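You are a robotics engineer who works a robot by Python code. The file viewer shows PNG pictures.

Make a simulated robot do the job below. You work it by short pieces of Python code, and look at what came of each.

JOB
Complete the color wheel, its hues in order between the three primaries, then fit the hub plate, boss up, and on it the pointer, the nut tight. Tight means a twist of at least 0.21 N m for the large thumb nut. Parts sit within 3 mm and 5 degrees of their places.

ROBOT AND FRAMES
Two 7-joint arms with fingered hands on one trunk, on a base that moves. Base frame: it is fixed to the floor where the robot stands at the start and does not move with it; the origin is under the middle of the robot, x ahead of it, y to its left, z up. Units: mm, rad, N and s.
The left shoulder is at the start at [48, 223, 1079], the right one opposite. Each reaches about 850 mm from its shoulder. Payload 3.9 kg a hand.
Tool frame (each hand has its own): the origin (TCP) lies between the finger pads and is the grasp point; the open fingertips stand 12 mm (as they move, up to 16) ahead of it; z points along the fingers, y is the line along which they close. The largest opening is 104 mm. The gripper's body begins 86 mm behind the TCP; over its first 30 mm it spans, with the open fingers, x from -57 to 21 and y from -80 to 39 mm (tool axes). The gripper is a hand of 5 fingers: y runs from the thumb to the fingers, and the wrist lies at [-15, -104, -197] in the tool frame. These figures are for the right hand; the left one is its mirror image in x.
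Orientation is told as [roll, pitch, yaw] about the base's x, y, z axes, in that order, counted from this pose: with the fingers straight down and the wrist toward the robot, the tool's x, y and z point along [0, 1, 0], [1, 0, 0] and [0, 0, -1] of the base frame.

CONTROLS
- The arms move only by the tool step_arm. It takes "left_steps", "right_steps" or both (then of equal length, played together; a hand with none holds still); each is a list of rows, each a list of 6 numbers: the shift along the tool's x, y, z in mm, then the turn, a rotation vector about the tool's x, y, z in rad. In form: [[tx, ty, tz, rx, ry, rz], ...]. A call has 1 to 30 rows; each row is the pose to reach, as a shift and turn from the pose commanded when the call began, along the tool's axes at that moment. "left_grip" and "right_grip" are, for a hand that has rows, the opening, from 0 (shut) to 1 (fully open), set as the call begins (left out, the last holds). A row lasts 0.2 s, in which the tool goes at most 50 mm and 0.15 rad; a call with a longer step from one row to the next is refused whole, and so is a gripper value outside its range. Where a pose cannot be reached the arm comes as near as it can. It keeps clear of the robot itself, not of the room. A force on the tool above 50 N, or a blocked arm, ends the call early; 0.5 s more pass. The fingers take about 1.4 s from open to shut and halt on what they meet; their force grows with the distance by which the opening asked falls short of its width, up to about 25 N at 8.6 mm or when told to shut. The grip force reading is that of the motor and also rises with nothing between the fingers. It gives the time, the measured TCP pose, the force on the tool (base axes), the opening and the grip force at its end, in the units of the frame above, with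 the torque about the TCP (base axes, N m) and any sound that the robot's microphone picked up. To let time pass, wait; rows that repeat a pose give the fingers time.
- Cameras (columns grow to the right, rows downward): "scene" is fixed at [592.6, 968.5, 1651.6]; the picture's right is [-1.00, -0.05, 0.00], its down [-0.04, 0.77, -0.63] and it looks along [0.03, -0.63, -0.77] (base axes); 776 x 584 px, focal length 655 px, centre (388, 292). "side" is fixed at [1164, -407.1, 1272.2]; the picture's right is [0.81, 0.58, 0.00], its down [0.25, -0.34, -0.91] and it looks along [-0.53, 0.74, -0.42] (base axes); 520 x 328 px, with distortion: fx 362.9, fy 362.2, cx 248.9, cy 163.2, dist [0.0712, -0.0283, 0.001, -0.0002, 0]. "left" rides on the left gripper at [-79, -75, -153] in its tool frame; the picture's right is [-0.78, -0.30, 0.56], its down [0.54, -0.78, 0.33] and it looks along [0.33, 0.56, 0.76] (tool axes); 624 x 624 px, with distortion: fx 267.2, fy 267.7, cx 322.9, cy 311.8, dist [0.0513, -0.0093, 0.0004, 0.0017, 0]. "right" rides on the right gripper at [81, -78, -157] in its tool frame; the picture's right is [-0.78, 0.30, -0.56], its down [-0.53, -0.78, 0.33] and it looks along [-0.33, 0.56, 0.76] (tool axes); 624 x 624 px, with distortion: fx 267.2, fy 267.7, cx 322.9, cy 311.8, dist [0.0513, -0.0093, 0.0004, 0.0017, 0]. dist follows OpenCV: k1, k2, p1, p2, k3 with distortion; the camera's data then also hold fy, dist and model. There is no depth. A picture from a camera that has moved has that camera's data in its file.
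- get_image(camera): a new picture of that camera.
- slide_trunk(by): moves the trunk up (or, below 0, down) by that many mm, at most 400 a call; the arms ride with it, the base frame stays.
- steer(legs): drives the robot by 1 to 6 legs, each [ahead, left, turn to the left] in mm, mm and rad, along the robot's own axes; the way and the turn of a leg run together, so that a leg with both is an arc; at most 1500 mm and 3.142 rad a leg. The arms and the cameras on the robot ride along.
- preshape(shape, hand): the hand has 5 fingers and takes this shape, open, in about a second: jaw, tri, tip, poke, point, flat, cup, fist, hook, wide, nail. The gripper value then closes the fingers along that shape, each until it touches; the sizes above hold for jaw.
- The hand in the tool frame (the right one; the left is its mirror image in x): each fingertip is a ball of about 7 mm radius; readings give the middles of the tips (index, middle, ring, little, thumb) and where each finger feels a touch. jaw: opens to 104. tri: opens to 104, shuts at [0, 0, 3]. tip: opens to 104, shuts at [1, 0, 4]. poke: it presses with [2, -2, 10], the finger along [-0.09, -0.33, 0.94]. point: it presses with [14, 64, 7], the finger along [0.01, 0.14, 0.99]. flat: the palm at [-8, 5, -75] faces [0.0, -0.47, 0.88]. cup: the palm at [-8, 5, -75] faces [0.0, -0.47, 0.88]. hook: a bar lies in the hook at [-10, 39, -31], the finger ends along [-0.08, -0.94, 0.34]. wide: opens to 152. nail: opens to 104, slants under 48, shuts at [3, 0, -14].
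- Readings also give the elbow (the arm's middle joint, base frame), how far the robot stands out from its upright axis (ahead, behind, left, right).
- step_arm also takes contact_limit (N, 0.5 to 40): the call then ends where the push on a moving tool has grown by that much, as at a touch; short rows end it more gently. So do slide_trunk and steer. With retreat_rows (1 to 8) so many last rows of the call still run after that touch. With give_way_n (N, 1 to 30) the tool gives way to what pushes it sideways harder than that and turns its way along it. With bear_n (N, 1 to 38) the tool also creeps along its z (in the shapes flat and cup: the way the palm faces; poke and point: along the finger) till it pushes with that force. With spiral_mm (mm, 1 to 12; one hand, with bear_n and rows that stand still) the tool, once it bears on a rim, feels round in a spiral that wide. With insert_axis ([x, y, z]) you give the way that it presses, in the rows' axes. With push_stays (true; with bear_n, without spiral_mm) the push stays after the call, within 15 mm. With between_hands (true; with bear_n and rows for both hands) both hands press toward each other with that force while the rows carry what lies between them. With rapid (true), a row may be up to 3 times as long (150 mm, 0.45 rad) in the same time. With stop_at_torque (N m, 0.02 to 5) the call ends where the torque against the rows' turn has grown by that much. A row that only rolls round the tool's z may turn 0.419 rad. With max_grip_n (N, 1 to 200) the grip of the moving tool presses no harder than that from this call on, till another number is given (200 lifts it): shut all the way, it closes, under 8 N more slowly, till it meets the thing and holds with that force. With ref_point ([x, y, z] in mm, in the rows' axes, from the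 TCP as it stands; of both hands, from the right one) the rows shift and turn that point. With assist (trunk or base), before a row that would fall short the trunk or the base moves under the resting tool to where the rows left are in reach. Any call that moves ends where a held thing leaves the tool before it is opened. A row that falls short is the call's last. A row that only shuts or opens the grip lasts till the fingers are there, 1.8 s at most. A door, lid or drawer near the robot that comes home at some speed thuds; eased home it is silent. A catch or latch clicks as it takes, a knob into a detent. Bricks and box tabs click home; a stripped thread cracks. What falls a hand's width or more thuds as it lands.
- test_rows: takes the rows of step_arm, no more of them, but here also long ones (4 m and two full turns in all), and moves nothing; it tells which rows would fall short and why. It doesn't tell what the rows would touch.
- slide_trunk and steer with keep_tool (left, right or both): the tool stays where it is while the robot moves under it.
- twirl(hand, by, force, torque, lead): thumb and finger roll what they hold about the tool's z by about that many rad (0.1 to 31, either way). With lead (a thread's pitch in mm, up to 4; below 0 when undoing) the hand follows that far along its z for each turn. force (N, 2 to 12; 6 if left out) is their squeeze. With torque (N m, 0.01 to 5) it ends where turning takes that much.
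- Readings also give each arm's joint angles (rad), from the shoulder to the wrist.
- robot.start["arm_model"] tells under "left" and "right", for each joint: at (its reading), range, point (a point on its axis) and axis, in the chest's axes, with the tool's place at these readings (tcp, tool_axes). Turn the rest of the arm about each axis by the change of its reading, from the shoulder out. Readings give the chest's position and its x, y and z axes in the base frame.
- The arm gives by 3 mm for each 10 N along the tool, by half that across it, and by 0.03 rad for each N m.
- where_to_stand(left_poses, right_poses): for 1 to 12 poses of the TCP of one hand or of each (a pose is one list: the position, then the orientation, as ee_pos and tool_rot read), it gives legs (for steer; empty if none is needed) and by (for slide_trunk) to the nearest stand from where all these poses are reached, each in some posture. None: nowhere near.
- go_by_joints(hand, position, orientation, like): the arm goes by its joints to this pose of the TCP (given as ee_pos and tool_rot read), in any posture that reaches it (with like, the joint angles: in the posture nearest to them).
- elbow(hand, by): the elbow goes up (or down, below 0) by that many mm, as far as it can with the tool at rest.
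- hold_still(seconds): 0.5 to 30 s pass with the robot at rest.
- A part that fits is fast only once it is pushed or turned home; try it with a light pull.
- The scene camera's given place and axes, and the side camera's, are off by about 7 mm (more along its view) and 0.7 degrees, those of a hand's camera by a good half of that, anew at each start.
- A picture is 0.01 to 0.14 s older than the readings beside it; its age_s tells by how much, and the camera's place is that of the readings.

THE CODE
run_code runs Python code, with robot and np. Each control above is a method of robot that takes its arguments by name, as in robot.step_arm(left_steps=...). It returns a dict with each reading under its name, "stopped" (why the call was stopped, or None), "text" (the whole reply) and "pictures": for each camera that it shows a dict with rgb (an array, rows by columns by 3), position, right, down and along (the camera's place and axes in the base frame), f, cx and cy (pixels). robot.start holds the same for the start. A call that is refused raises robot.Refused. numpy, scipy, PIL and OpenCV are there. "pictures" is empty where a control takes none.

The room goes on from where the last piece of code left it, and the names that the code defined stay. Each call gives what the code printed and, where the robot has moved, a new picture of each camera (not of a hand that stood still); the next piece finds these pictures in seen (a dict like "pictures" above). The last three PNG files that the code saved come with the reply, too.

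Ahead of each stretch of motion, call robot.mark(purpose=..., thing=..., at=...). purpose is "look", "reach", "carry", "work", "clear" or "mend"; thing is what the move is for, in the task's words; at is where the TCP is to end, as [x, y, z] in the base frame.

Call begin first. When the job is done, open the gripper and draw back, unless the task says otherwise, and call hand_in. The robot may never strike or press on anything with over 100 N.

Request:
begin()

```text
The code runs in /workdir/runs/start0.
time_s: 0.0
left_ee_pos: [372.8, 451.0, 1115.3]
left_tool_rot: [-0.002, -0.001, -0.001]
left_force: [0.5, -0.4, -0.4]
left_moment: [-0.02, 0.0, -0.01]
left_finger_gap: 103.5
left_finger_force: 0.1
left_shape: jaw
left_fingertips: [[-6.3, 57.7, 3.4], [11.2, 58.3, 4.0], [28.1, 59.8, 0.8], [42.9, 57.3, -18.8], [-0.1, -58.7, 2.1]]
left_joint angles: [0.428, 1.651, 0.468, 1.888, 1.679, -1.658, 0.353]
left_elbow: [56.5, 549.5, 1116.3]
right_ee_pos: [434.9, 48.1, 1087.1]
right_tool_rot: [-0.002, 0.001, 0.001]
right_force: [0.0, -0.6, 0.2]
right_moment: [0.03, 0.03, 0.0]
right_finger_gap: 103.5
right_finger_force: 0.1
right_shape: jaw
right_fingertips: [[6.4, 58.0, 3.1], [-11.9, 58.9, 3.7], [-28.0, 58.2, 0.7], [-43.1, 57.0, -18.4], [-0.2, -59.2, 2.3]]
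right_joint angles: [2.047, 0.164, -1.253, 1.766, -1.824, 1.878, -1.627]
right_elbow: [354.6, -257.7, 1195.1]
trunk travel left (down, up): [-200.0, 191.0]
robot x, y, heading: [2.6, -1.3, 0.002]
stands out: [510.0, 415.0, 616.0, 315.0]
chest position: [9.3, 2.3, 1083.0]
chest axes: [[0.9912, -0.0003, -0.1321], [0.0, 1.0, -0.0022], [0.1321, 0.0022, 0.9912]]
at 0 s; pictures: scene, right, left, side
```

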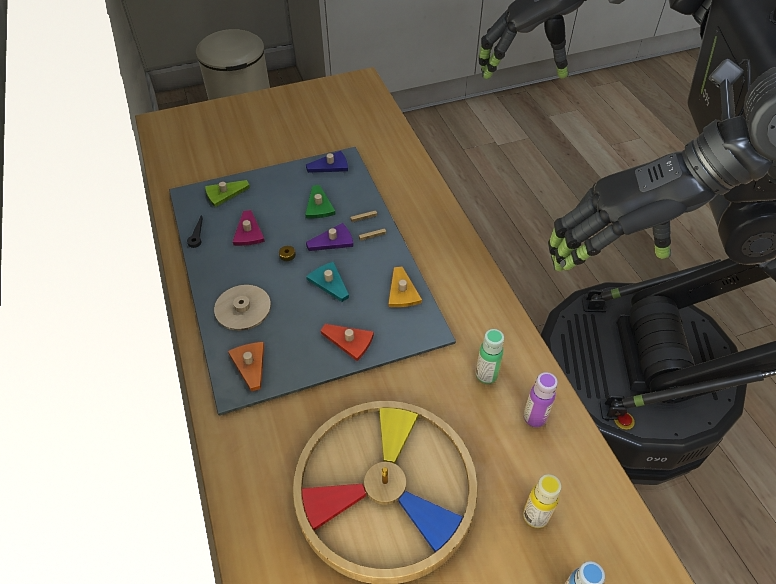

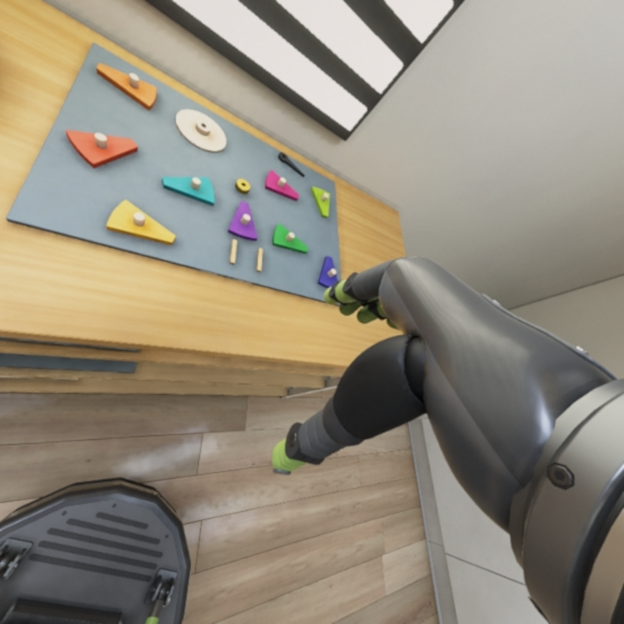

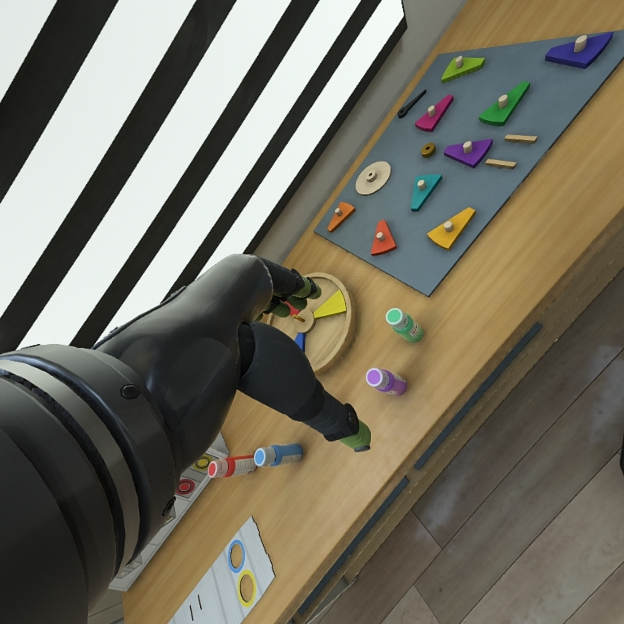

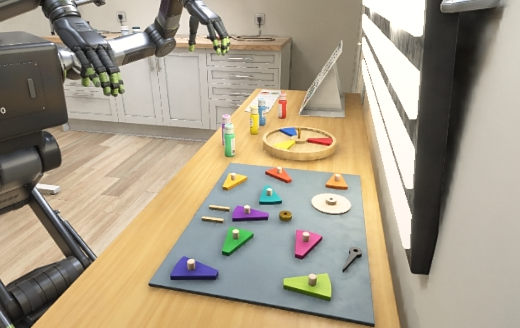

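```python
import cv2, json
from PIL import Image
S=robot.start
print(S.keys())
for k,v in S['pictures'].items():
    print(k,{a:(b if a!='rgb' else b.shape) for a,b in v.items()})
print(S['arm_model'])
P0=S['pictures']
def crop(pic,x0,y0,x1,y1,s,name,grid=None):
    im=pic['rgb'] if isinstance(pic,dict) else pic
    c=cv2.resize(np.ascontiguousarray(im[y0:y1,x0:x1]),None,fx=s,fy=s,interpolation=cv2.INTER_CUBIC)
    if grid:
        for x in range((x0//grid+1)*grid,x1,grid):
            X=int((x-x0+0.5)*s); cv2.line(c,(X,0),(X,8),(255,255,255),1); cv2.putText(c,str(x),(X-12,20),0,0.4,(255,255,255),1)
        for y in range((y0//grid+1)*grid,y1,grid):
            Y=int((y-y0+0.5)*s); cv2.line(c,(0,Y),(8,Y),(255,255,255),1); cv2.putText(c,str(y),(10,Y+4),0,0.4,(255,255,255),1)
    Image.fromarray(c).save(name); return c
crop(P0['scene'],160,135,470,425,4,'a.png',20)
crop(P0['scene'],280,390,490,584,6,'b.png',20)
crop(P0['side'],130,80,400,328,4,'c.png',20)
```

```text
dict_keys(['stopped', 'text', 'time_s', 'left_ee_pos', 'left_tool_rot', 'left_force', 'left_moment', 'left_finger_gap', 'left_finger_force', 'left_shape', 'left_fingertips', 'left_joint angles', 'left_elbow', 'right_ee_pos', 'right_tool_rot', 'right_force', 'right_moment', 'right_finger_gap', 'right_finger_force', 'right_shape', 'right_fingertips', 'right_joint angles', 'right_elbow', 'trunk travel left (down, up)', 'robot x, y, heading', 'stands out', 'chest position', 'chest axes', 'pictures', 'arm_model'])
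scene {'position': array([ 592.6,  968.5, 1651.6]), 'right': array([-0.9988, -0.0489,  0.    ]), 'down': array([-0.0378,  0.7727, -0.6337]), 'along': array([ 0.031 , -0.6329, -0.7736]), 'f': 654.6, 'cx': 388.0, 'cy': 292.0, 'age_s': 0.028, 'rgb': (584, 776, 3)}
right {'position': array([ 355.7,  129.3, 1245. ]), 'right': array([ 0.2982, -0.7747,  0.5577]), 'down': array([-0.776 , -0.5369, -0.331 ]), 'along': array([ 0.5559, -0.334 , -0.7612]), 'f': 267.2, 'cx': 322.9, 'cy': 311.8, 'fy': 267.7, 'dist': array([ 0.0513, -0.0093,  0.0004,  0.0017,  0.    ]), 'model': 'radial', 'age_s': 0.053, 'rgb': (624, 624, 3)}
left {'position': array([ 299.9,  371.5, 1267.6]), 'right': array([-0.297 , -0.7764, -0.5558]), 'down': array([-0.7768,  0.535 , -0.3322]), 'along': array([ 0.5553,  0.3331, -0.762 ]), 'f': 267.2, 'cx': 322.9, 'cy': 311.8, 'fy': 267.7, 'dist': array([ 0.0513, -0.0093,  0.0004,  0.0017,  0.    ]), 'model': 'radial', 'age_s': 0.028, 'rgb': (624, 624, 3)}
side {'position': array([1164. , -407.1, 1272.2]), 'right': array([0.8124, 0.583 , 0.    ]), 'down': array([ 0.246 , -0.3428, -0.9067]), 'along': array([-0.5286,  0.7366, -0.4219]), 'f': 362.9, 'cx': 248.9, 'cy': 163.2, 'fy': 362.2, 'dist': array([ 0.0712, -0.0283,  0.001 , -0.0002,  0.    ]), 'model': 'radial', 'age_s': 0.037, 'rgb': (328, 520, 3)}
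{'left': {'at': [0.42813, 1.65091, 0.46827, 1.88845, 1.67901, -1.65876, 0.35291], 'range': [[-1.15192, 2.96706], [-0.40143, 2.56563], [-2.56563, 2.56563], [0.03491, 2.51327], [-2.86234, 2.86234], [-2.00713, 2.00713], [-3.00197, 3.00197]], 'point': [[39.0, 151.1, 0.9], [39.0, 220.6, 1.0], [35.7, 318.6, 8.4], [40.4, 546.4, 41.2], [102.1, 531.5, 117.0], [226.3, 460.1, 264.5], [264.9, 460.3, 225.4]], 'axis': [[0.0003, -1.0, -0.0022], [0.9094, -0.0007, 0.4158], [0.0336, -0.9966, -0.075], [0.7803, 0.0731, -0.6211], [-0.6037, 0.347, -0.7177], [-0.2464, -0.9374, -0.246], [-0.7022, -0.0023, 0.712]], 'slides': [False, False, False, False, False, False, False], 'tcp': [355.9, 445.7, 82.8], 'tool_axes': [[0.0003, 1.0, 0.0036], [0.9912, -0.0008, 0.1323], [0.1323, 0.0035, -0.9912]]}, 'right': {'at': [2.04692, 0.16406, -1.25402, 1.76575, -1.82317, 1.87797, -1.6263], 'range': [[-1.15192, 2.96706], [-0.40143, 2.56563], [-2.56563, 2.56563], [0.03491, 2.51327], [-2.86234, 2.86234], [-2.00713, 2.00713], [-3.00197, 3.00197]], 'point': [[39.1, -156.0, 0.2], [39.1, -225.5, 0.0], [125.2, -241.6, 44.5], [326.1, -260.5, 155.3], [326.4, -168.1, 190.3], [290.3, 27.4, 242.9], [328.9, 27.6, 203.7]], 'axis': [[0.0003, -1.0, -0.0022], [0.4591, 0.0021, -0.8884], [0.8765, -0.164, 0.4525], [-0.4813, -0.3094, 0.8201], [-0.1752, 0.9507, 0.2558], [-0.7114, 0.0574, -0.7004], [0.7017, 0.0029, -0.7125]], 'slides': [False, False, False, False, False, False, False], 'tcp': [419.8, 43.2, 61.1], 'tool_axes': [[-0.0007, 1.0, 0.0034], [0.9913, 0.0002, 0.1316], [0.1316, 0.0035, -0.9913]]}}
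at 0 s; pictures: a.png, b.png, c.png
```

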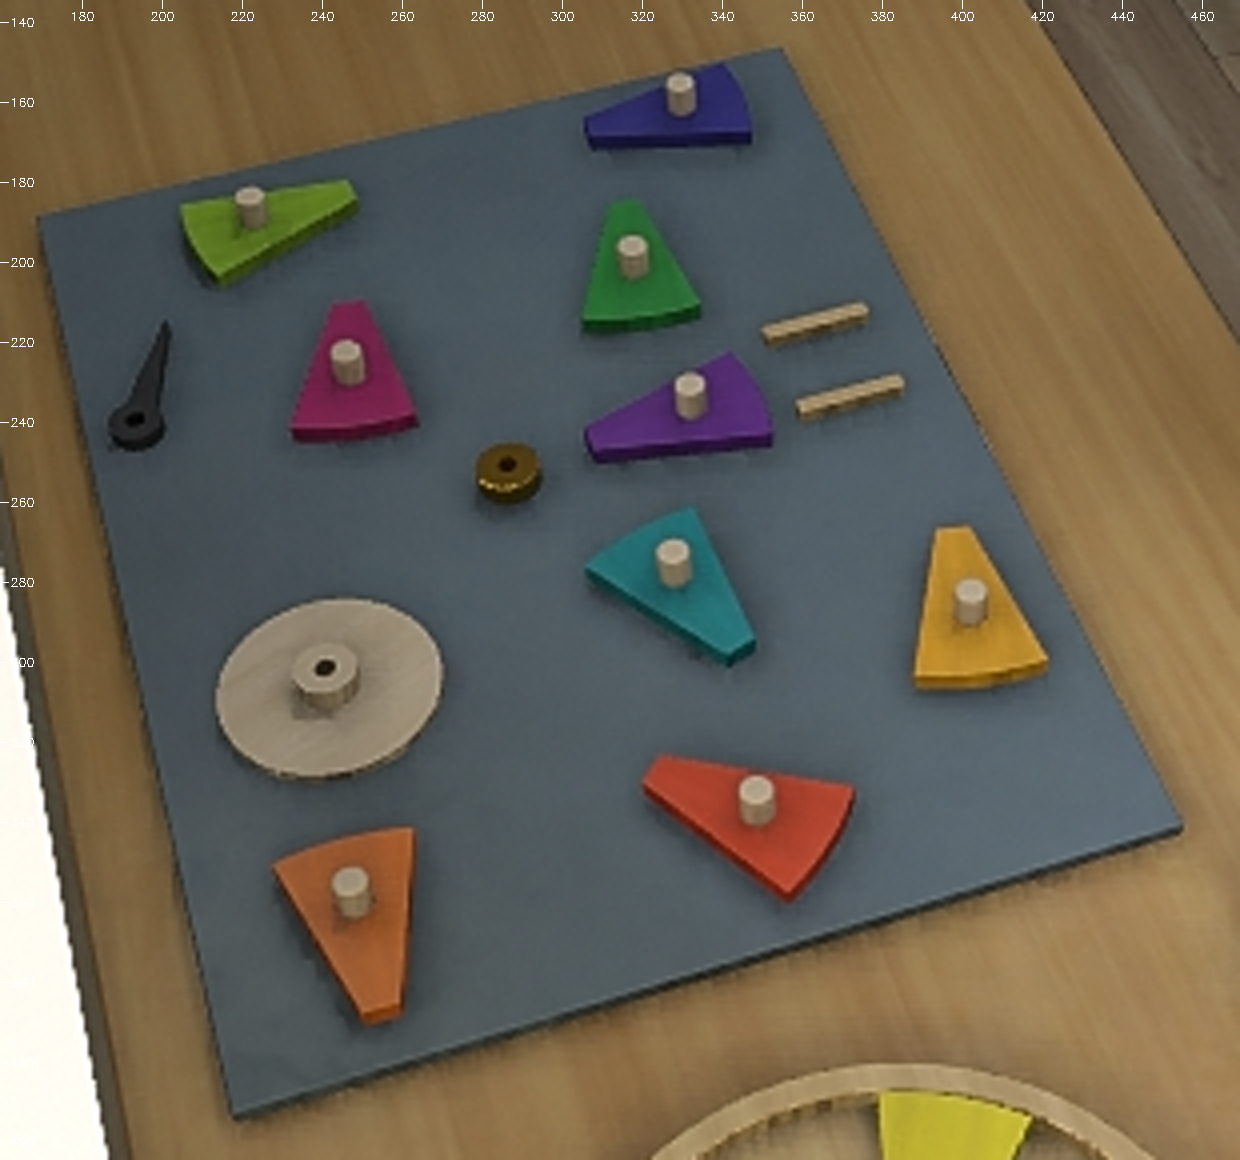

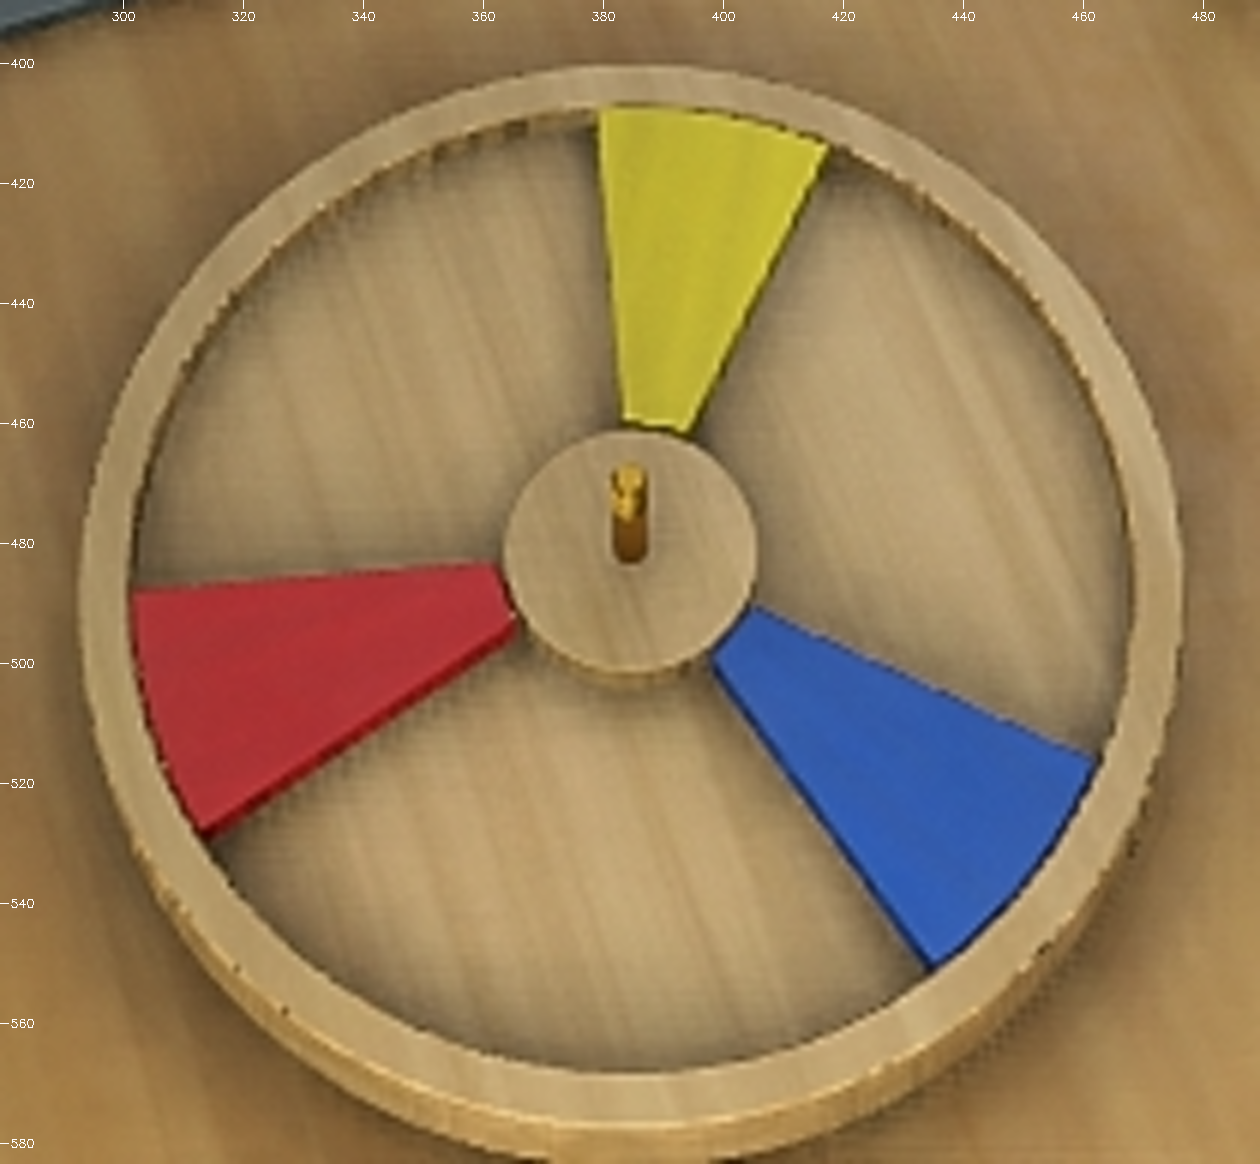

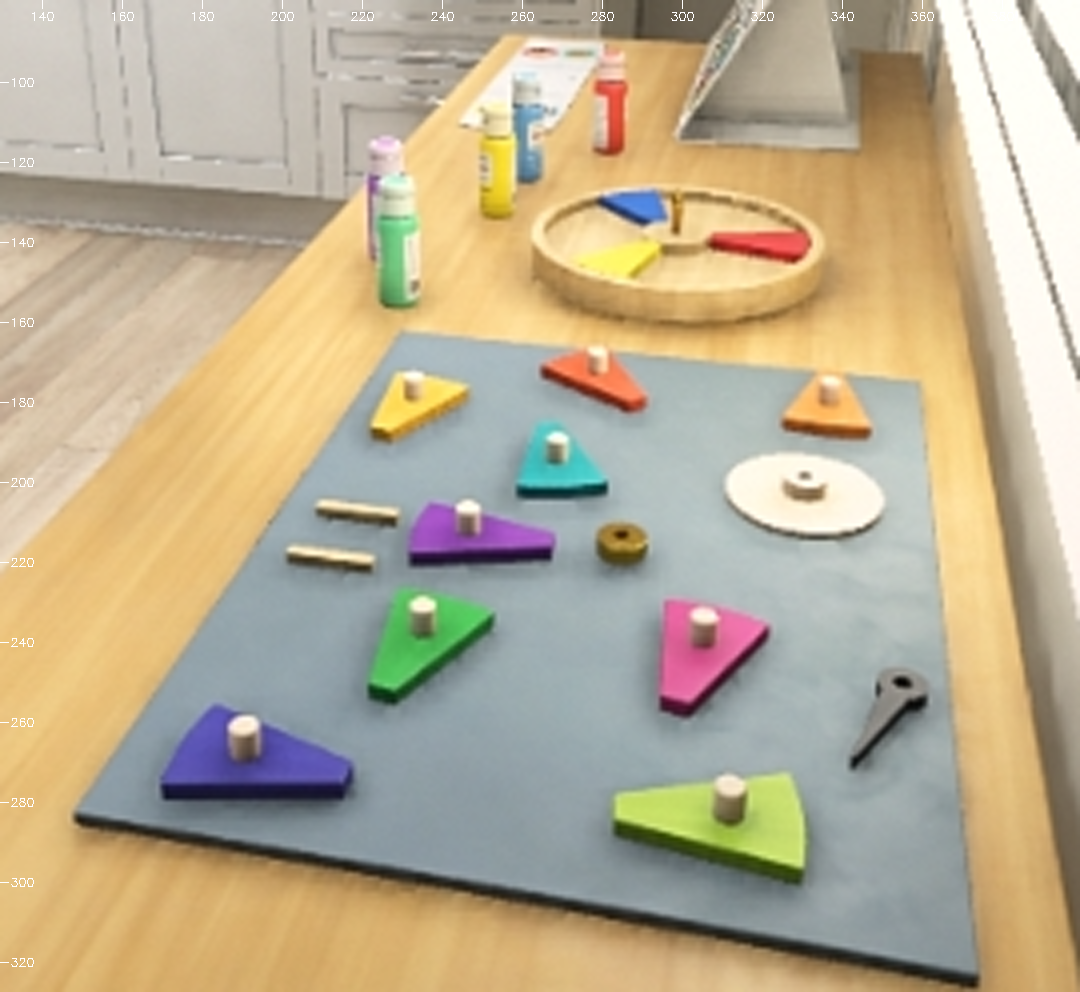

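```python
crop(P0['right'],0,30,350,310,3,'a.png',20)
crop(P0['left'],300,20,624,300,4,'b.png',20)
crop(P0['left'],190,250,440,500,4,'c.png',20)
```

```text
at 0 s; pictures: a.png, b.png, c.png
```

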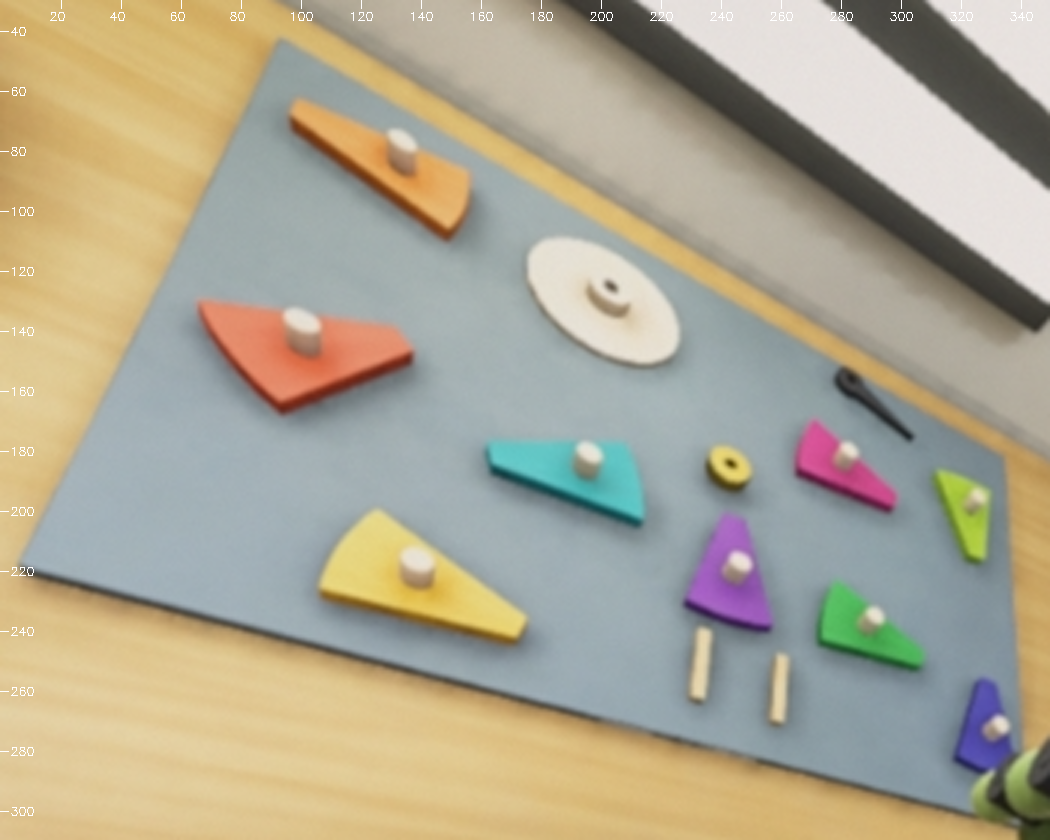

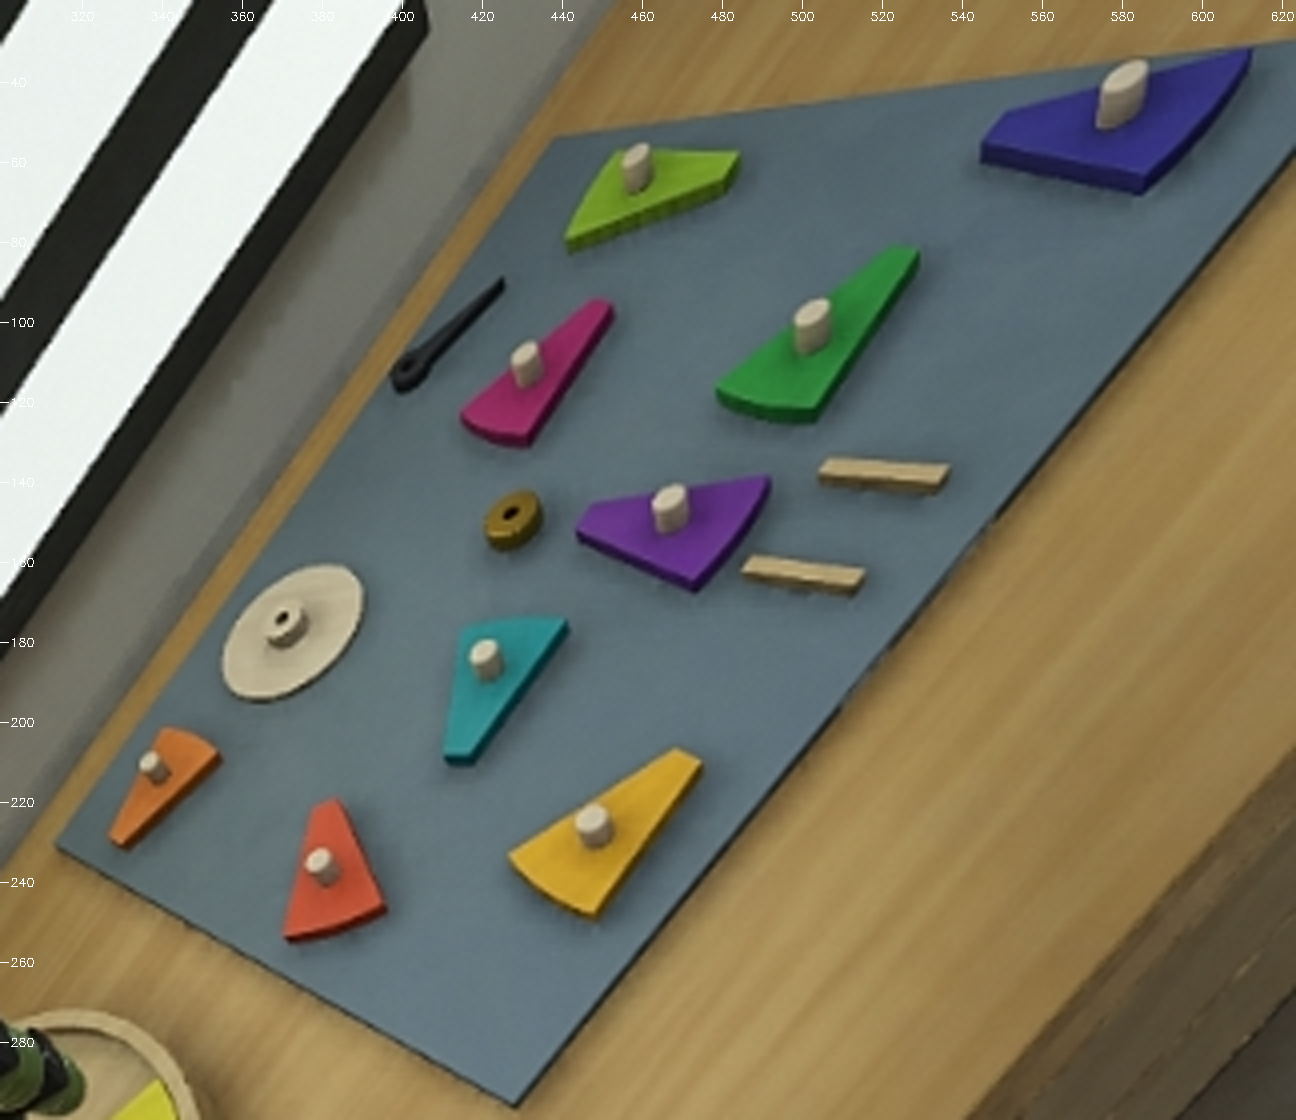

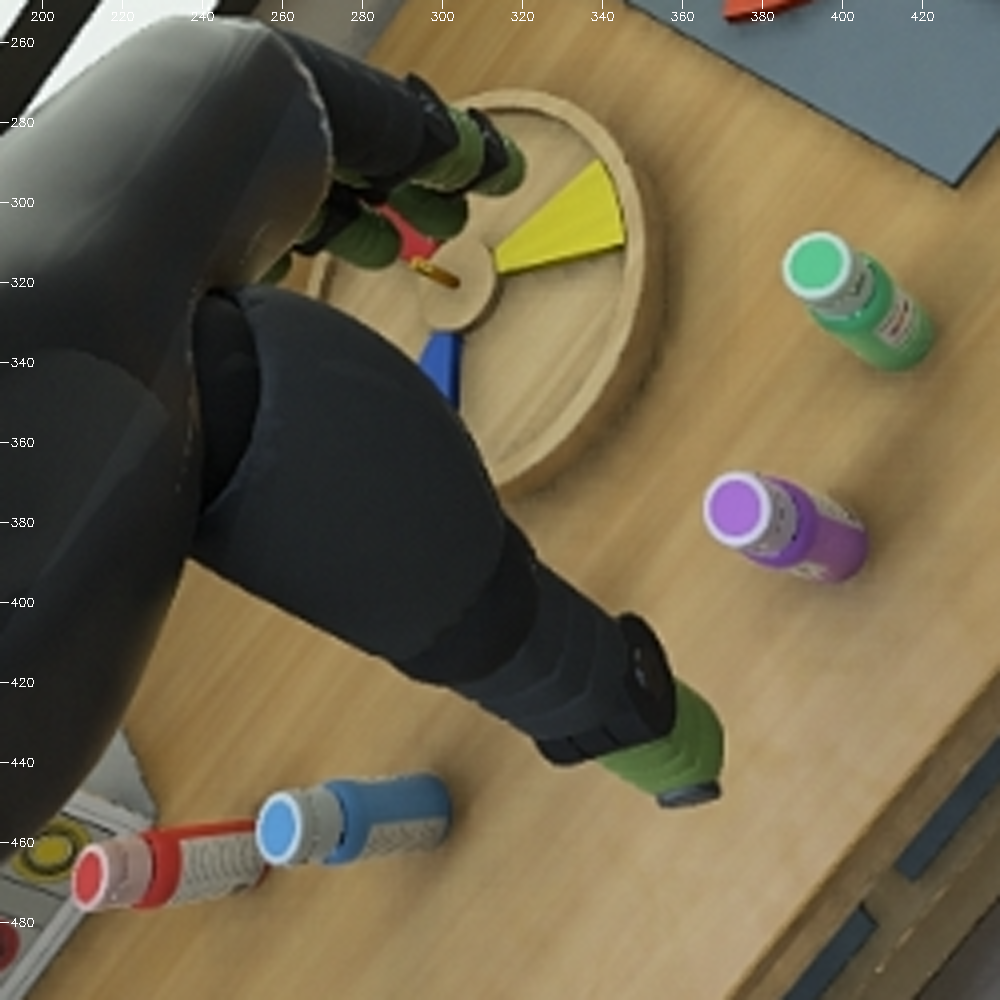

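```python
from scipy.spatial.transform import Rotation as Rot
from scipy.optimize import least_squares
class Cam:
    def __init__(s,p,corr=None):
        s.pos=np.array(p['position'],float)
        R=np.array([p['right'],p['down'],p['along']],float).T
        u,_,vt=np.linalg.svd(R); s.R=u@vt
        s.fx=p['f']; s.fy=p.get('fy',p['f']); s.cx=p['cx']; s.cy=p['cy']; s.dist=np.array(p.get('dist',np.zeros(5)),float)
        s.rgb=p.get('rgb')
        if corr is not None:
            s.pos=s.pos+s.R@np.array(corr[:3]); s.R=s.R@Rot.from_rotvec(corr[3:6]).as_matrix()
    def proj(s,X):
        X=np.asarray(X,float); c=(X-s.pos)@s.R
        x=c[...,0]/c[...,2]; y=c[...,1]/c[...,2]; k1,k2,p1,p2,k3=s.dist; r2=x*x+y*y
        d=1+k1*r2+k2*r2*r2+k3*r2**3
        xd=x*d+2*p1*x*y+p2*(r2+2*x*x); yd=y*d+p1*(r2+2*y*y)+2*p2*x*y
        return np.stack([s.fx*xd+s.cx,s.fy*yd+s.cy],-1)
    def ray(s,uv):
        uv=np.asarray(uv,float); xd=(uv[...,0]-s.cx)/s.fx; yd=(uv[...,1]-s.cy)/s.fy; x=xd.copy(); y=yd.copy(); k1,k2,p1,p2,k3=s.dist
        for i in range(20):
            r2=x*x+y*y; d=1+k1*r2+k2*r2*r2+k3*r2**3
            x=(xd-(2*p1*x*y+p2*(r2+2*x*x)))/d; y=(yd-(p1*(r2+2*y*y)+2*p2*x*y))/d
        v=np.stack([x,y,np.ones_like(x)],-1)@s.R.T
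        return v/np.linalg.norm(v,axis=-1,keepdims=True)
    def hit(s,uv,z):
        v=s.ray(uv); t=(z-s.pos[2])/v[...,2]; return s.pos+v*t[...,None]
def cv(d,x0,y0,s): return {k:np.array([x0+v[0]/s-0.5,y0+v[1]/s-0.5]) for k,v in d.items()}
obs={}
obs['scene']=cv(dict(indigo=(680,82),lime=(250,196),green=(632,247),magenta=(347,350),violet=(690,384),teal=(673,550),amber=(970,590),redor=(756,787),orange=(350,879),hub=(325,667),nut=(507,464),ptr=(135,420),A=(38,217),B=(781,47),C=(1182,826),D=(233,1114)),160,135,4)
obs['scene'].update(cv(dict(stud=(629,478),studb=(630,549),yo1=(599,109),yo2=(829,146),yi1=(624,420),yi2=(688,432),bo1=(1096,762)),280,390,6))
obs['right']=cv(dict(orange=(401,139),redor=(299,320),amber=(416,560),teal=(588,453),violet=(739,562),magenta=(848,451),green=(874,615),lime=(977,496),indigo=(999,724),hub=(610,286),nut=(730,464),ptr=(846,376),D=(279,37),C=(18,567),A=(1003,456)),0,30,3)
obs['left']=cv(dict(indigo=(1131,73),lime=(637,153),green=(815,310),magenta=(526,351),violet=(672,496),teal=(484,651),amber=(593,817),redor=(318,859),orange=(150,760),hub=(282,618),nut=(511,513),ptr=(404,371),A=(555,137),D=(56,845),C=(514,1104)),300,20,4)
obs['left'].update(cv(dict(stud=(417,263),studb=(452,282),yo1=(599,161),yo2=(624,241),yi1=(495,252),yi2=(498,272)),190,250,4))
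obs['side']=cv(dict(indigo=(244,724),lime=(730,783),green=(423,603),magenta=(704,615),violet=(468,507),teal=(557,438),amber=(414,376),redor=(598,351),orange=(830,381),hub=(805,476),nut=(622,535),ptr=(903,682),B=(75,816),A=(978,973),C=(402,332),D=(920,381),stud=(677,192),studb=(677,233)),130,80,4)
names=sorted({k for o in obs.values() for k in o if sum(k in oo for oo in obs.values())>1})
cams=['scene','side','left','right']
def tri(rays):
    A=np.zeros((3,3));b=np.zeros(3)
    for p,v in rays:
        M=np.eye(3)-np.outer(v,v);A+=M;b+=M@p
    return np.linalg.solve(A,b)
X0=np.array([tri([(Cam(P0[c]).pos,Cam(P0[c]).ray(obs[c][n])) for c in cams if n in obs[c]]) for n in names])
knobs=['indigo','lime','green','magenta','violet','teal','amber','redor','orange']
sig={'scene':(4,0.007),'side':(4,0.007),'left':(2.3,0.004),'right':(2.3,0.004)}
def res(p):
    X=p[24:].reshape(-1,3); r=[]
    for i,c in enumerate(cams):
        co=p[6*i:6*i+6]; C=Cam(P0[c],co)
        for n in obs[c]:
            if n in names: r+=list((C.proj(X[names.index(n)])-obs[c][n])/0.4)
        r+=list(co[:3]/sig[c][0])+list(co[3:]/sig[c][1])
    z=np.array([X[names.index(n),2] for n in knobs]); r+=list((z-z.mean())/0.2)
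    z=np.array([X[names.index(n),2] for n in 'ABCD']); r+=list((z-z.mean())/0.2)
    return np.array(r)
sol=least_squares(res,np.r_[np.zeros(24),X0.ravel()],loss='soft_l1',x_scale='jac')
np.set_printoptions(precision=3,suppress=True,linewidth=150)
corr={c:sol.x[6*i:6*i+6] for i,c in enumerate(cams)}
print(corr, np.sqrt(np.mean(sol.fun**2)))
PT=dict(zip(names,sol.x[24:].reshape(-1,3)))
for n,x0 in zip(names,X0): print(n,PT[n].round(1),x0.round(1),[ (c,(Cam(P0[c],corr[c]).proj(PT[n])-obs[c][n]).round(1)) for c in cams if n in obs[c]])
```

```text
{'scene': array([-4.242, -1.377, -2.266, -0.   , -0.005, -0.004]), 'side': array([-0.476,  1.527,  9.637, -0.   , -0.008, -0.   ]), 'left': array([  0.57 ,   5.418, -11.946,  -0.002,   0.001,   0.002]), 'right': array([ 1.226, -2.159,  7.25 , -0.002,  0.006,  0.001])} 0.7219769843779414
A [1071.    42.1  805.8] [1070.3   45.6  805.5] [('scene', array([-0.2,  0.1])), ('side', array([-0.1,  0.1])), ('left', array([0. , 0.1])), ('right', array([-0. ,  0.1]))]
B [ 725.2 -106.4  805.8] [ 718.  -103.9  801.6] [('scene', array([-0.1, -0. ])), ('side', array([-0. , -0.1]))]
C [524.7 369.4 805.8] [523.8 374.5 809. ] [('scene', array([ 0.1, -0.1])), ('side', array([-0.2, -0. ])), ('left', array([0. , 0.2])), ('right', array([ 0.1, -0.2]))]
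D [871.1 515.8 805.8] [870.2 519.1 807.8] [('scene', array([-0.1, -0.2])), ('side', array([-0.2,  0.3])), ('left', array([-0.5, -0.2])), ('right', array([-0.2,  0.1]))]
amber [612.6 274.9 832.6] [610.6 280.5 835.1] [('scene', array([ 0.1, -0. ])), ('side', array([-0.,  0.])), ('left', array([-0.1, -0. ])), ('right', array([ 0.1, -0. ]))]
green [776.8  75.3 832.6] [774.1  81.1 833.5] [('scene', array([ 0.2, -0.4])), ('side', array([0.2, 0.3])), ('left', array([-0.1,  0. ])), ('right', array([-0.2,  0.1]))]
hub [872.8 321.8 823.1] [871.2 326.3 824.6] [('scene', array([-0.1, -0. ])), ('side', array([ 0.1, -0.1])), ('left', array([ 0.2, -0.1])), ('right', array([-0.2,  0. ]))]
indigo [767.6 -42.8 832.6] [764.9 -37.3 832.8] [('scene', array([ 0.2, -0. ])), ('side', array([0.2, 0.1])), ('left', array([-0.1, -0. ])), ('right', array([0.1, 0.3]))]
lime [960.4  50.9 832.5] [958.7  55.4 832.2] [('scene', array([-0. , -0.1])), ('side', array([-0.1, -0. ])), ('left', array([0. , 0.1])), ('right', array([ 0.1, -0.2]))]
magenta [895.4 150.1 832.6] [893.4 155.1 833.1] [('scene', array([-0.1, -0. ])), ('side', array([-0.2, -0. ])), ('left', array([0.1, 0.2])), ('right', array([ 0.2, -0.4]))]
nut [816.6 204.6 821. ] [814.4 209.8 822.4] [('scene', array([0. , 0.1])), ('side', array([0.1, 0. ])), ('left', array([ 0.2, -0.2])), ('right', array([-0.2, -0.1]))]
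orange [840.1 429.6 832.6] [838.8 433.6 834.7] [('scene', array([-0.1, -0. ])), ('side', array([-0.,  0.])), ('left', array([-0.1,  0.1])), ('right', array([-0. ,  0.1]))]
ptr [986.9 183.9 814.2] [985.8 187.8 815. ] [('scene', array([-0.1,  1.4])), ('side', array([ 0.1, -0.6])), ('left', array([ 0.4, -0.3])), ('right', array([0.1, 0.3]))]
redor [691.2 380.  832.6] [689.6 384.6 835.4] [('scene', array([0. , 0.5])), ('side', array([-0.1, -0.1])), ('left', array([-0. ,  0.1])), ('right', array([0.3, 0. ]))]
stud [621.7 616.  865.8] [623.9 616.6 868.9] [('scene', array([ 0.1, -0.1])), ('side', array([0.3, 0.3])), ('left', array([-0.2,  0.1]))]
studb [622.  617.3 831.8] [625.2 618.  833.9] [('scene', array([-0.2, -0. ])), ('side', array([-0.1, -0.4])), ('left', array([0.2, 0.3]))]
teal [736.8 260.  832.5] [734.6 265.3 834.3] [('scene', array([0.2, 0.1])), ('side', array([ 0.1, -0.1])), ('left', array([ 0.1, -0.3])), ('right', array([-0. , -0.1]))]
violet [740.3 162.8 832.6] [737.8 168.5 834. ] [('scene', array([ 0.2, -0.1])), ('side', array([0.1, 0.1])), ('left', array([-0.2, -0.1])), ('right', array([-0.,  0.]))]
yi1 [624.8 586.5 829.9] [621.9 585.  835.7] [('scene', array([0.1, 0.1])), ('left', array([ 0. , -0.1]))]
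yi2 [610.6 588.8 830.9] [608.2 587.1 836.8] [('scene', array([-0.1, -0.1])), ('left', array([-0. ,  0.3]))]
yo1 [635.2 508.7 830.6] [630.8 509.  838. ] [('scene', array([0.2, 0.2])), ('left', array([ 0. , -0.6]))]
yo2 [581.  515.2 830.8] [578.4 515.1 838.5] [('scene', array([-0.2, -0.2])), ('left', array([-0. ,  0.5]))]
at 0 s; pictures: none, as the robot has not moved
```

```python
CS=Cam(P0['scene'],corr['scene']); CD=Cam(P0['side'],corr['side']); CL=Cam(P0['left'],corr['left']); CR=Cam(P0['right'],corr['right'])
def ortho(C,x0,x1,y0,y1,z,s):
    # picture: up = +x, left = +y
    xs=np.arange(x1,x0,-1/s); ys=np.arange(y1,y0,-1/s)
    X=np.stack(list(np.meshgrid(xs,ys,indexing='ij'))+[np.full((len(xs),len(ys)),z)],-1)
    uv=C.proj(X).astype(np.float32)
    behind=((X-C.pos)@C.R)[...,2]
    c=((X-C.pos)@C.R); bad=(c[...,2]<=1)|((c[...,0]**2+c[...,1]**2)>3.5*c[...,2]**2)
    uv[bad]=-100
    return cv2.remap(np.ascontiguousarray(C.rgb),uv[...,0],uv[...,1],cv2.INTER_CUBIC)
def gridon(im,x1,y1,s,step,x0,y0):
    for x in np.arange(np.ceil(x0/step)*step,x1,step):
        r=int((x1-x)*s); cv2.line(im,(0,r),(10,r),(255,255,255),1); cv2.putText(im,str(int(x)),(12,r+4),0,0.4,(255,255,255),1)
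    for y in np.arange(np.ceil(y0/step)*step,y1,step):
        c=int((y1-y)*s); cv2.line(im,(c,0),(c,10),(255,255,255),1); cv2.putText(im,str(int(y)),(c-12,22),0,0.4,(255,255,255),1)
    return im
Image.fromarray(gridon(ortho(CS,100,1250,-350,900,802,0.9),1250,900,0.9,100,100,-350)).save('a.png')
Image.fromarray(gridon(ortho(CL,100,1250,-350,1400,802,0.7),1250,1400,0.7,100,100,-350)).save('b.png')
tn=PT['A']-PT['B']+PT['D']-PT['C']; tn[2]=0; tn/=np.linalg.norm(tn); tt=np.array([-tn[1],tn[0],0]); print(tn,np.arctan2(tn[1],tn[0]))
for uv in [(374,69),(540,334),(690,578),(136,117),(216,578)]:
    p=CS.hit(np.array(uv,float),802.); print(uv,p.round(0),p@tn,p@tt)
for n in names: print(n,round(PT[n]@tn),round(PT[n]@tt))
bot={'green':((493.5,337),(394,316),(229,125)),'purple':((547,381),(373,377),(226,115))}
for k,(a,b,c) in bot.items():
    p=tri([(CS.pos,CS.ray(np.array(a,float))),(CL.pos,CL.ray(np.array(b,float))),(CD.pos,CD.ray(np.array(c,float)))]); print(k,p,p@tn,p@tt)
p=tri([(CS.pos,CS.ray(np.array((549.,484)))),(CD.pos,CD.ray(np.array((253.5,106))))]);print('yellow',p,p@tn,p@tt)
p=tri([(CS.pos,CS.ray(np.array((592.,572)))),(CL.pos,CL.ray(np.array((259.5,456.5))))]);print('blue',p,p@tn,p@tt)
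p=tri([(CD.pos,CD.ray(np.array((282.,92.5)))),(CL.pos,CL.ray(np.array((211.5,469))))]);print('red',p,p@tn,p@tt)
print(S['text'])
```

```text
[0.92  0.392 0.   ] 0.4025589300848473
(374, 69) [ 705. -398.  802.] 493.3130294735166 -642.105692688906
(540, 334) [389. 346. 802.] 493.21662714825084 166.0041566423385
(690, 578) [238. 709. 802.] 496.4802461575196 559.7077560625884
(136, 117) [1205. -185.  802.] 1036.2422963281008 -642.7997660577472
(216, 578) [824. 741. 802.] 1048.5146586261098 359.29571462491197
A 1002 -381
B 626 -382
C 628 134
D 1003 133
amber 671 13
green 744 -235
hub 929 -46
indigo 689 -340
lime 904 -329
magenta 883 -213
nut 831 -132
orange 941 66
ptr 980 -217
redor 785 79
stud 813 323
studb 814 324
teal 780 -49
violet 745 -140
yi1 805 295
yi2 792 303
yo1 784 219
yo2 736 246
green [478.468 426.169 899.745] 607.1824235981808 204.6504742125444
purple [410.62  495.624 901.822] 571.9682305763819 295.1344291511725
yellow [421.657 639.387 900.899] 638.4459043609947 423.08097951107385
blue [385.549 739.169 901.25 ] 644.3160114187208 529.0323810164799
red [405.926 859.934 903.337] 710.3765604910648 632.160479946416
time_s: 0.0
left_ee_pos: [372.8, 451.0, 1115.3]
left_tool_rot: [-0.002, -0.001, -0.001]
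left_force: [0.5, -0.4, -0.4]
left_moment: [-0.02, 0.0, -0.01]
left_finger_gap: 103.5
left_finger_force: 0.1
left_shape: jaw
left_fingertips: [[-6.3, 57.7, 3.4], [11.2, 58.3, 4.0], [28.1, 59.8, 0.8], [42.9, 57.3, -18.8], [-0.1, -58.7, 2.1]]
left_joint angles: [0.428, 1.651, 0.468, 1.888, 1.679, -1.658, 0.353]
left_elbow: [56.5, 549.5, 1116.3]
right_ee_pos: [434.9, 48.1, 1087.1]
right_tool_rot: [-0.002, 0.001, 0.001]
right_force: [0.0, -0.6, 0.2]
right_moment: [0.03, 0.03, 0.0]
right_finger_gap: 103.5
right_finger_force: 0.1
right_shape: jaw
right_fingertips: [[6.4, 58.0, 3.1], [-11.9, 58.9, 3.7], [-28.0, 58.2, 0.7], [-43.1, 57.0, -18.4], [-0.2, -59.2, 2.3]]
right_joint angles: [2.047, 0.164, -1.253, 1.766, -1.824, 1.878, -1.627]
right_elbow: [354.6, -257.7, 1195.1]
trunk travel left (down, up): [-200.0, 191.0]
robot x, y, heading: [2.6, -1.3, 0.002]
stands out: [510.0, 415.0, 616.0, 315.0]
chest position: [9.3, 2.3, 1083.0]
chest axes: [[0.9912, -0.0003, -0.1321], [0.0, 1.0, -0.0022], [0.1321, 0.0022, 0.9912]]
at 0 s; pictures: a.png, b.png
```

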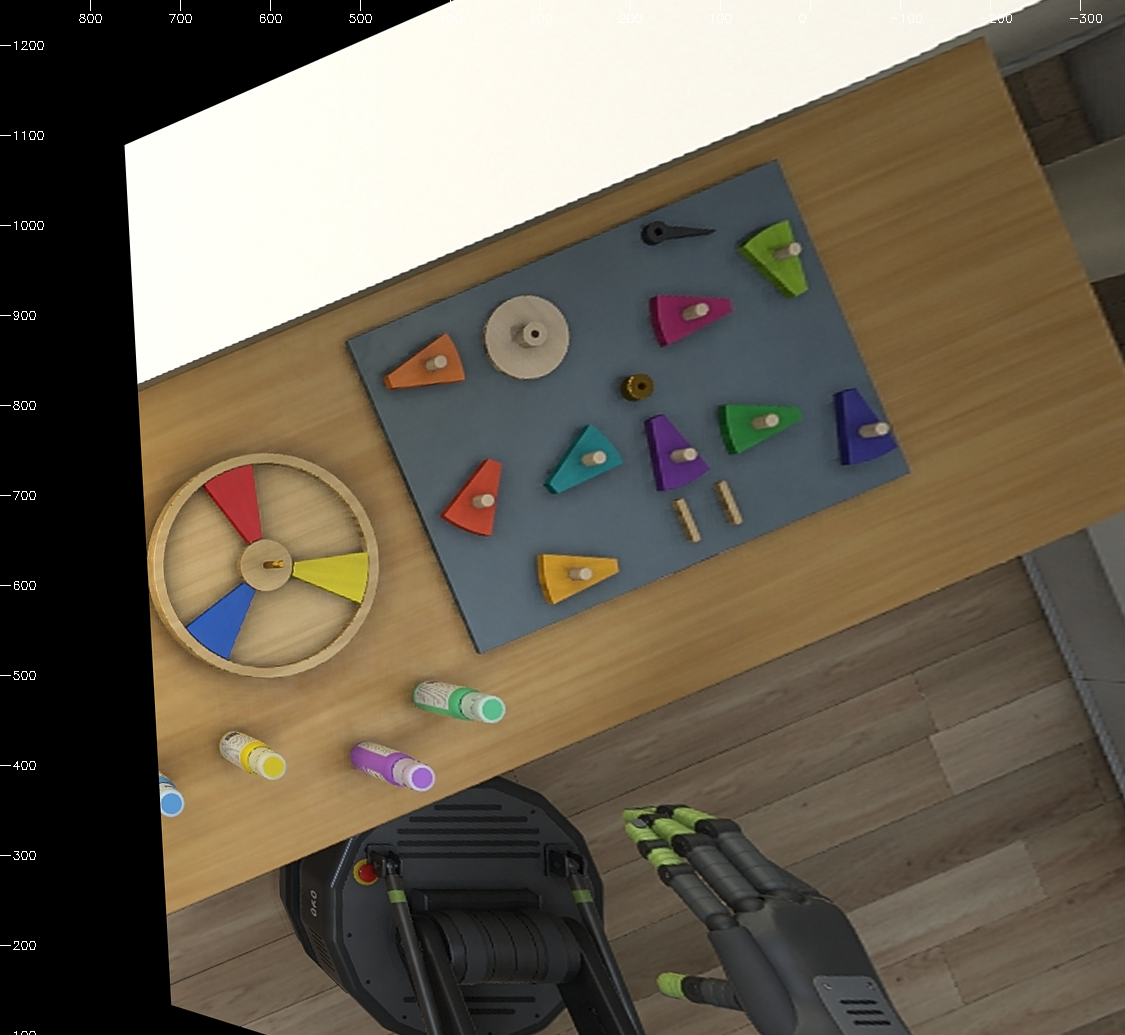

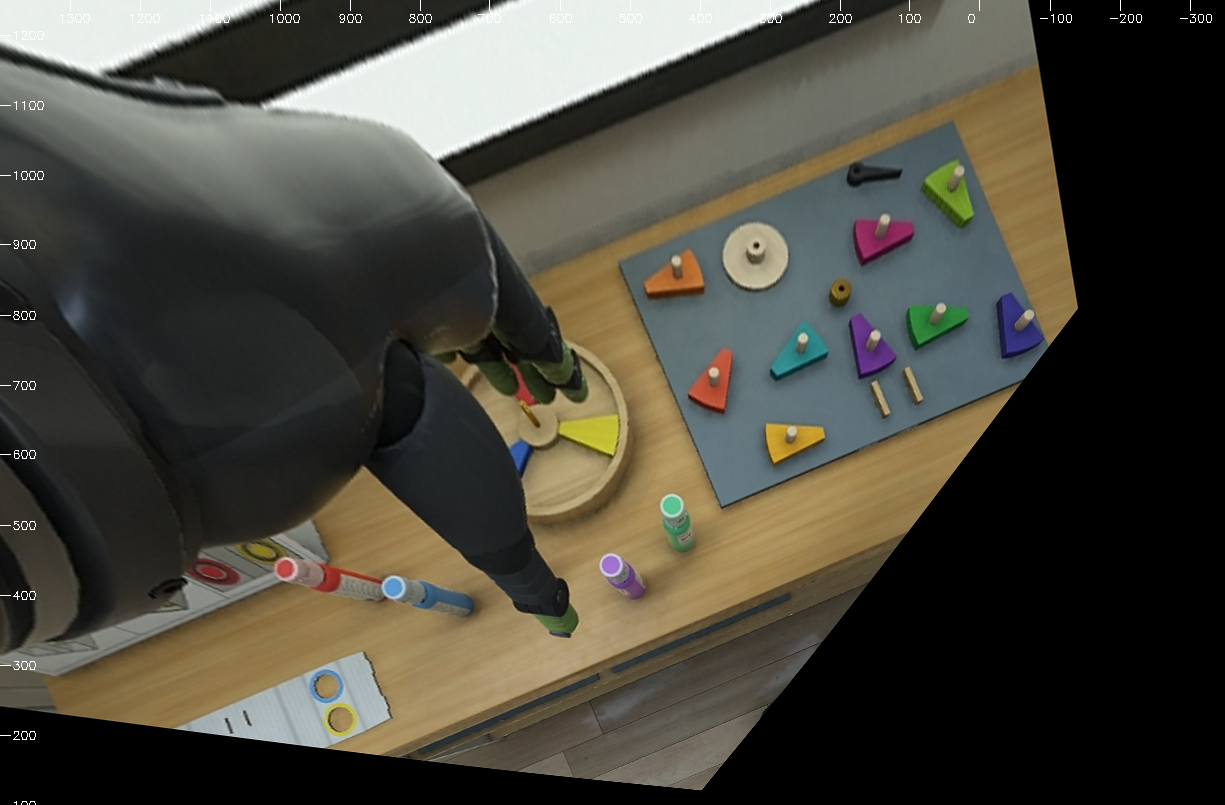

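```python
crop(P0['right'],0,300,450,624,3,'a.png',20)
crop(P0['scene'],500,0,776,500,2,'b.png',20)
crop(P0['left'],280,200,624,624,3,'c.png',20)
```

```text
at 0 s; pictures: a.png, b.png, c.png
```

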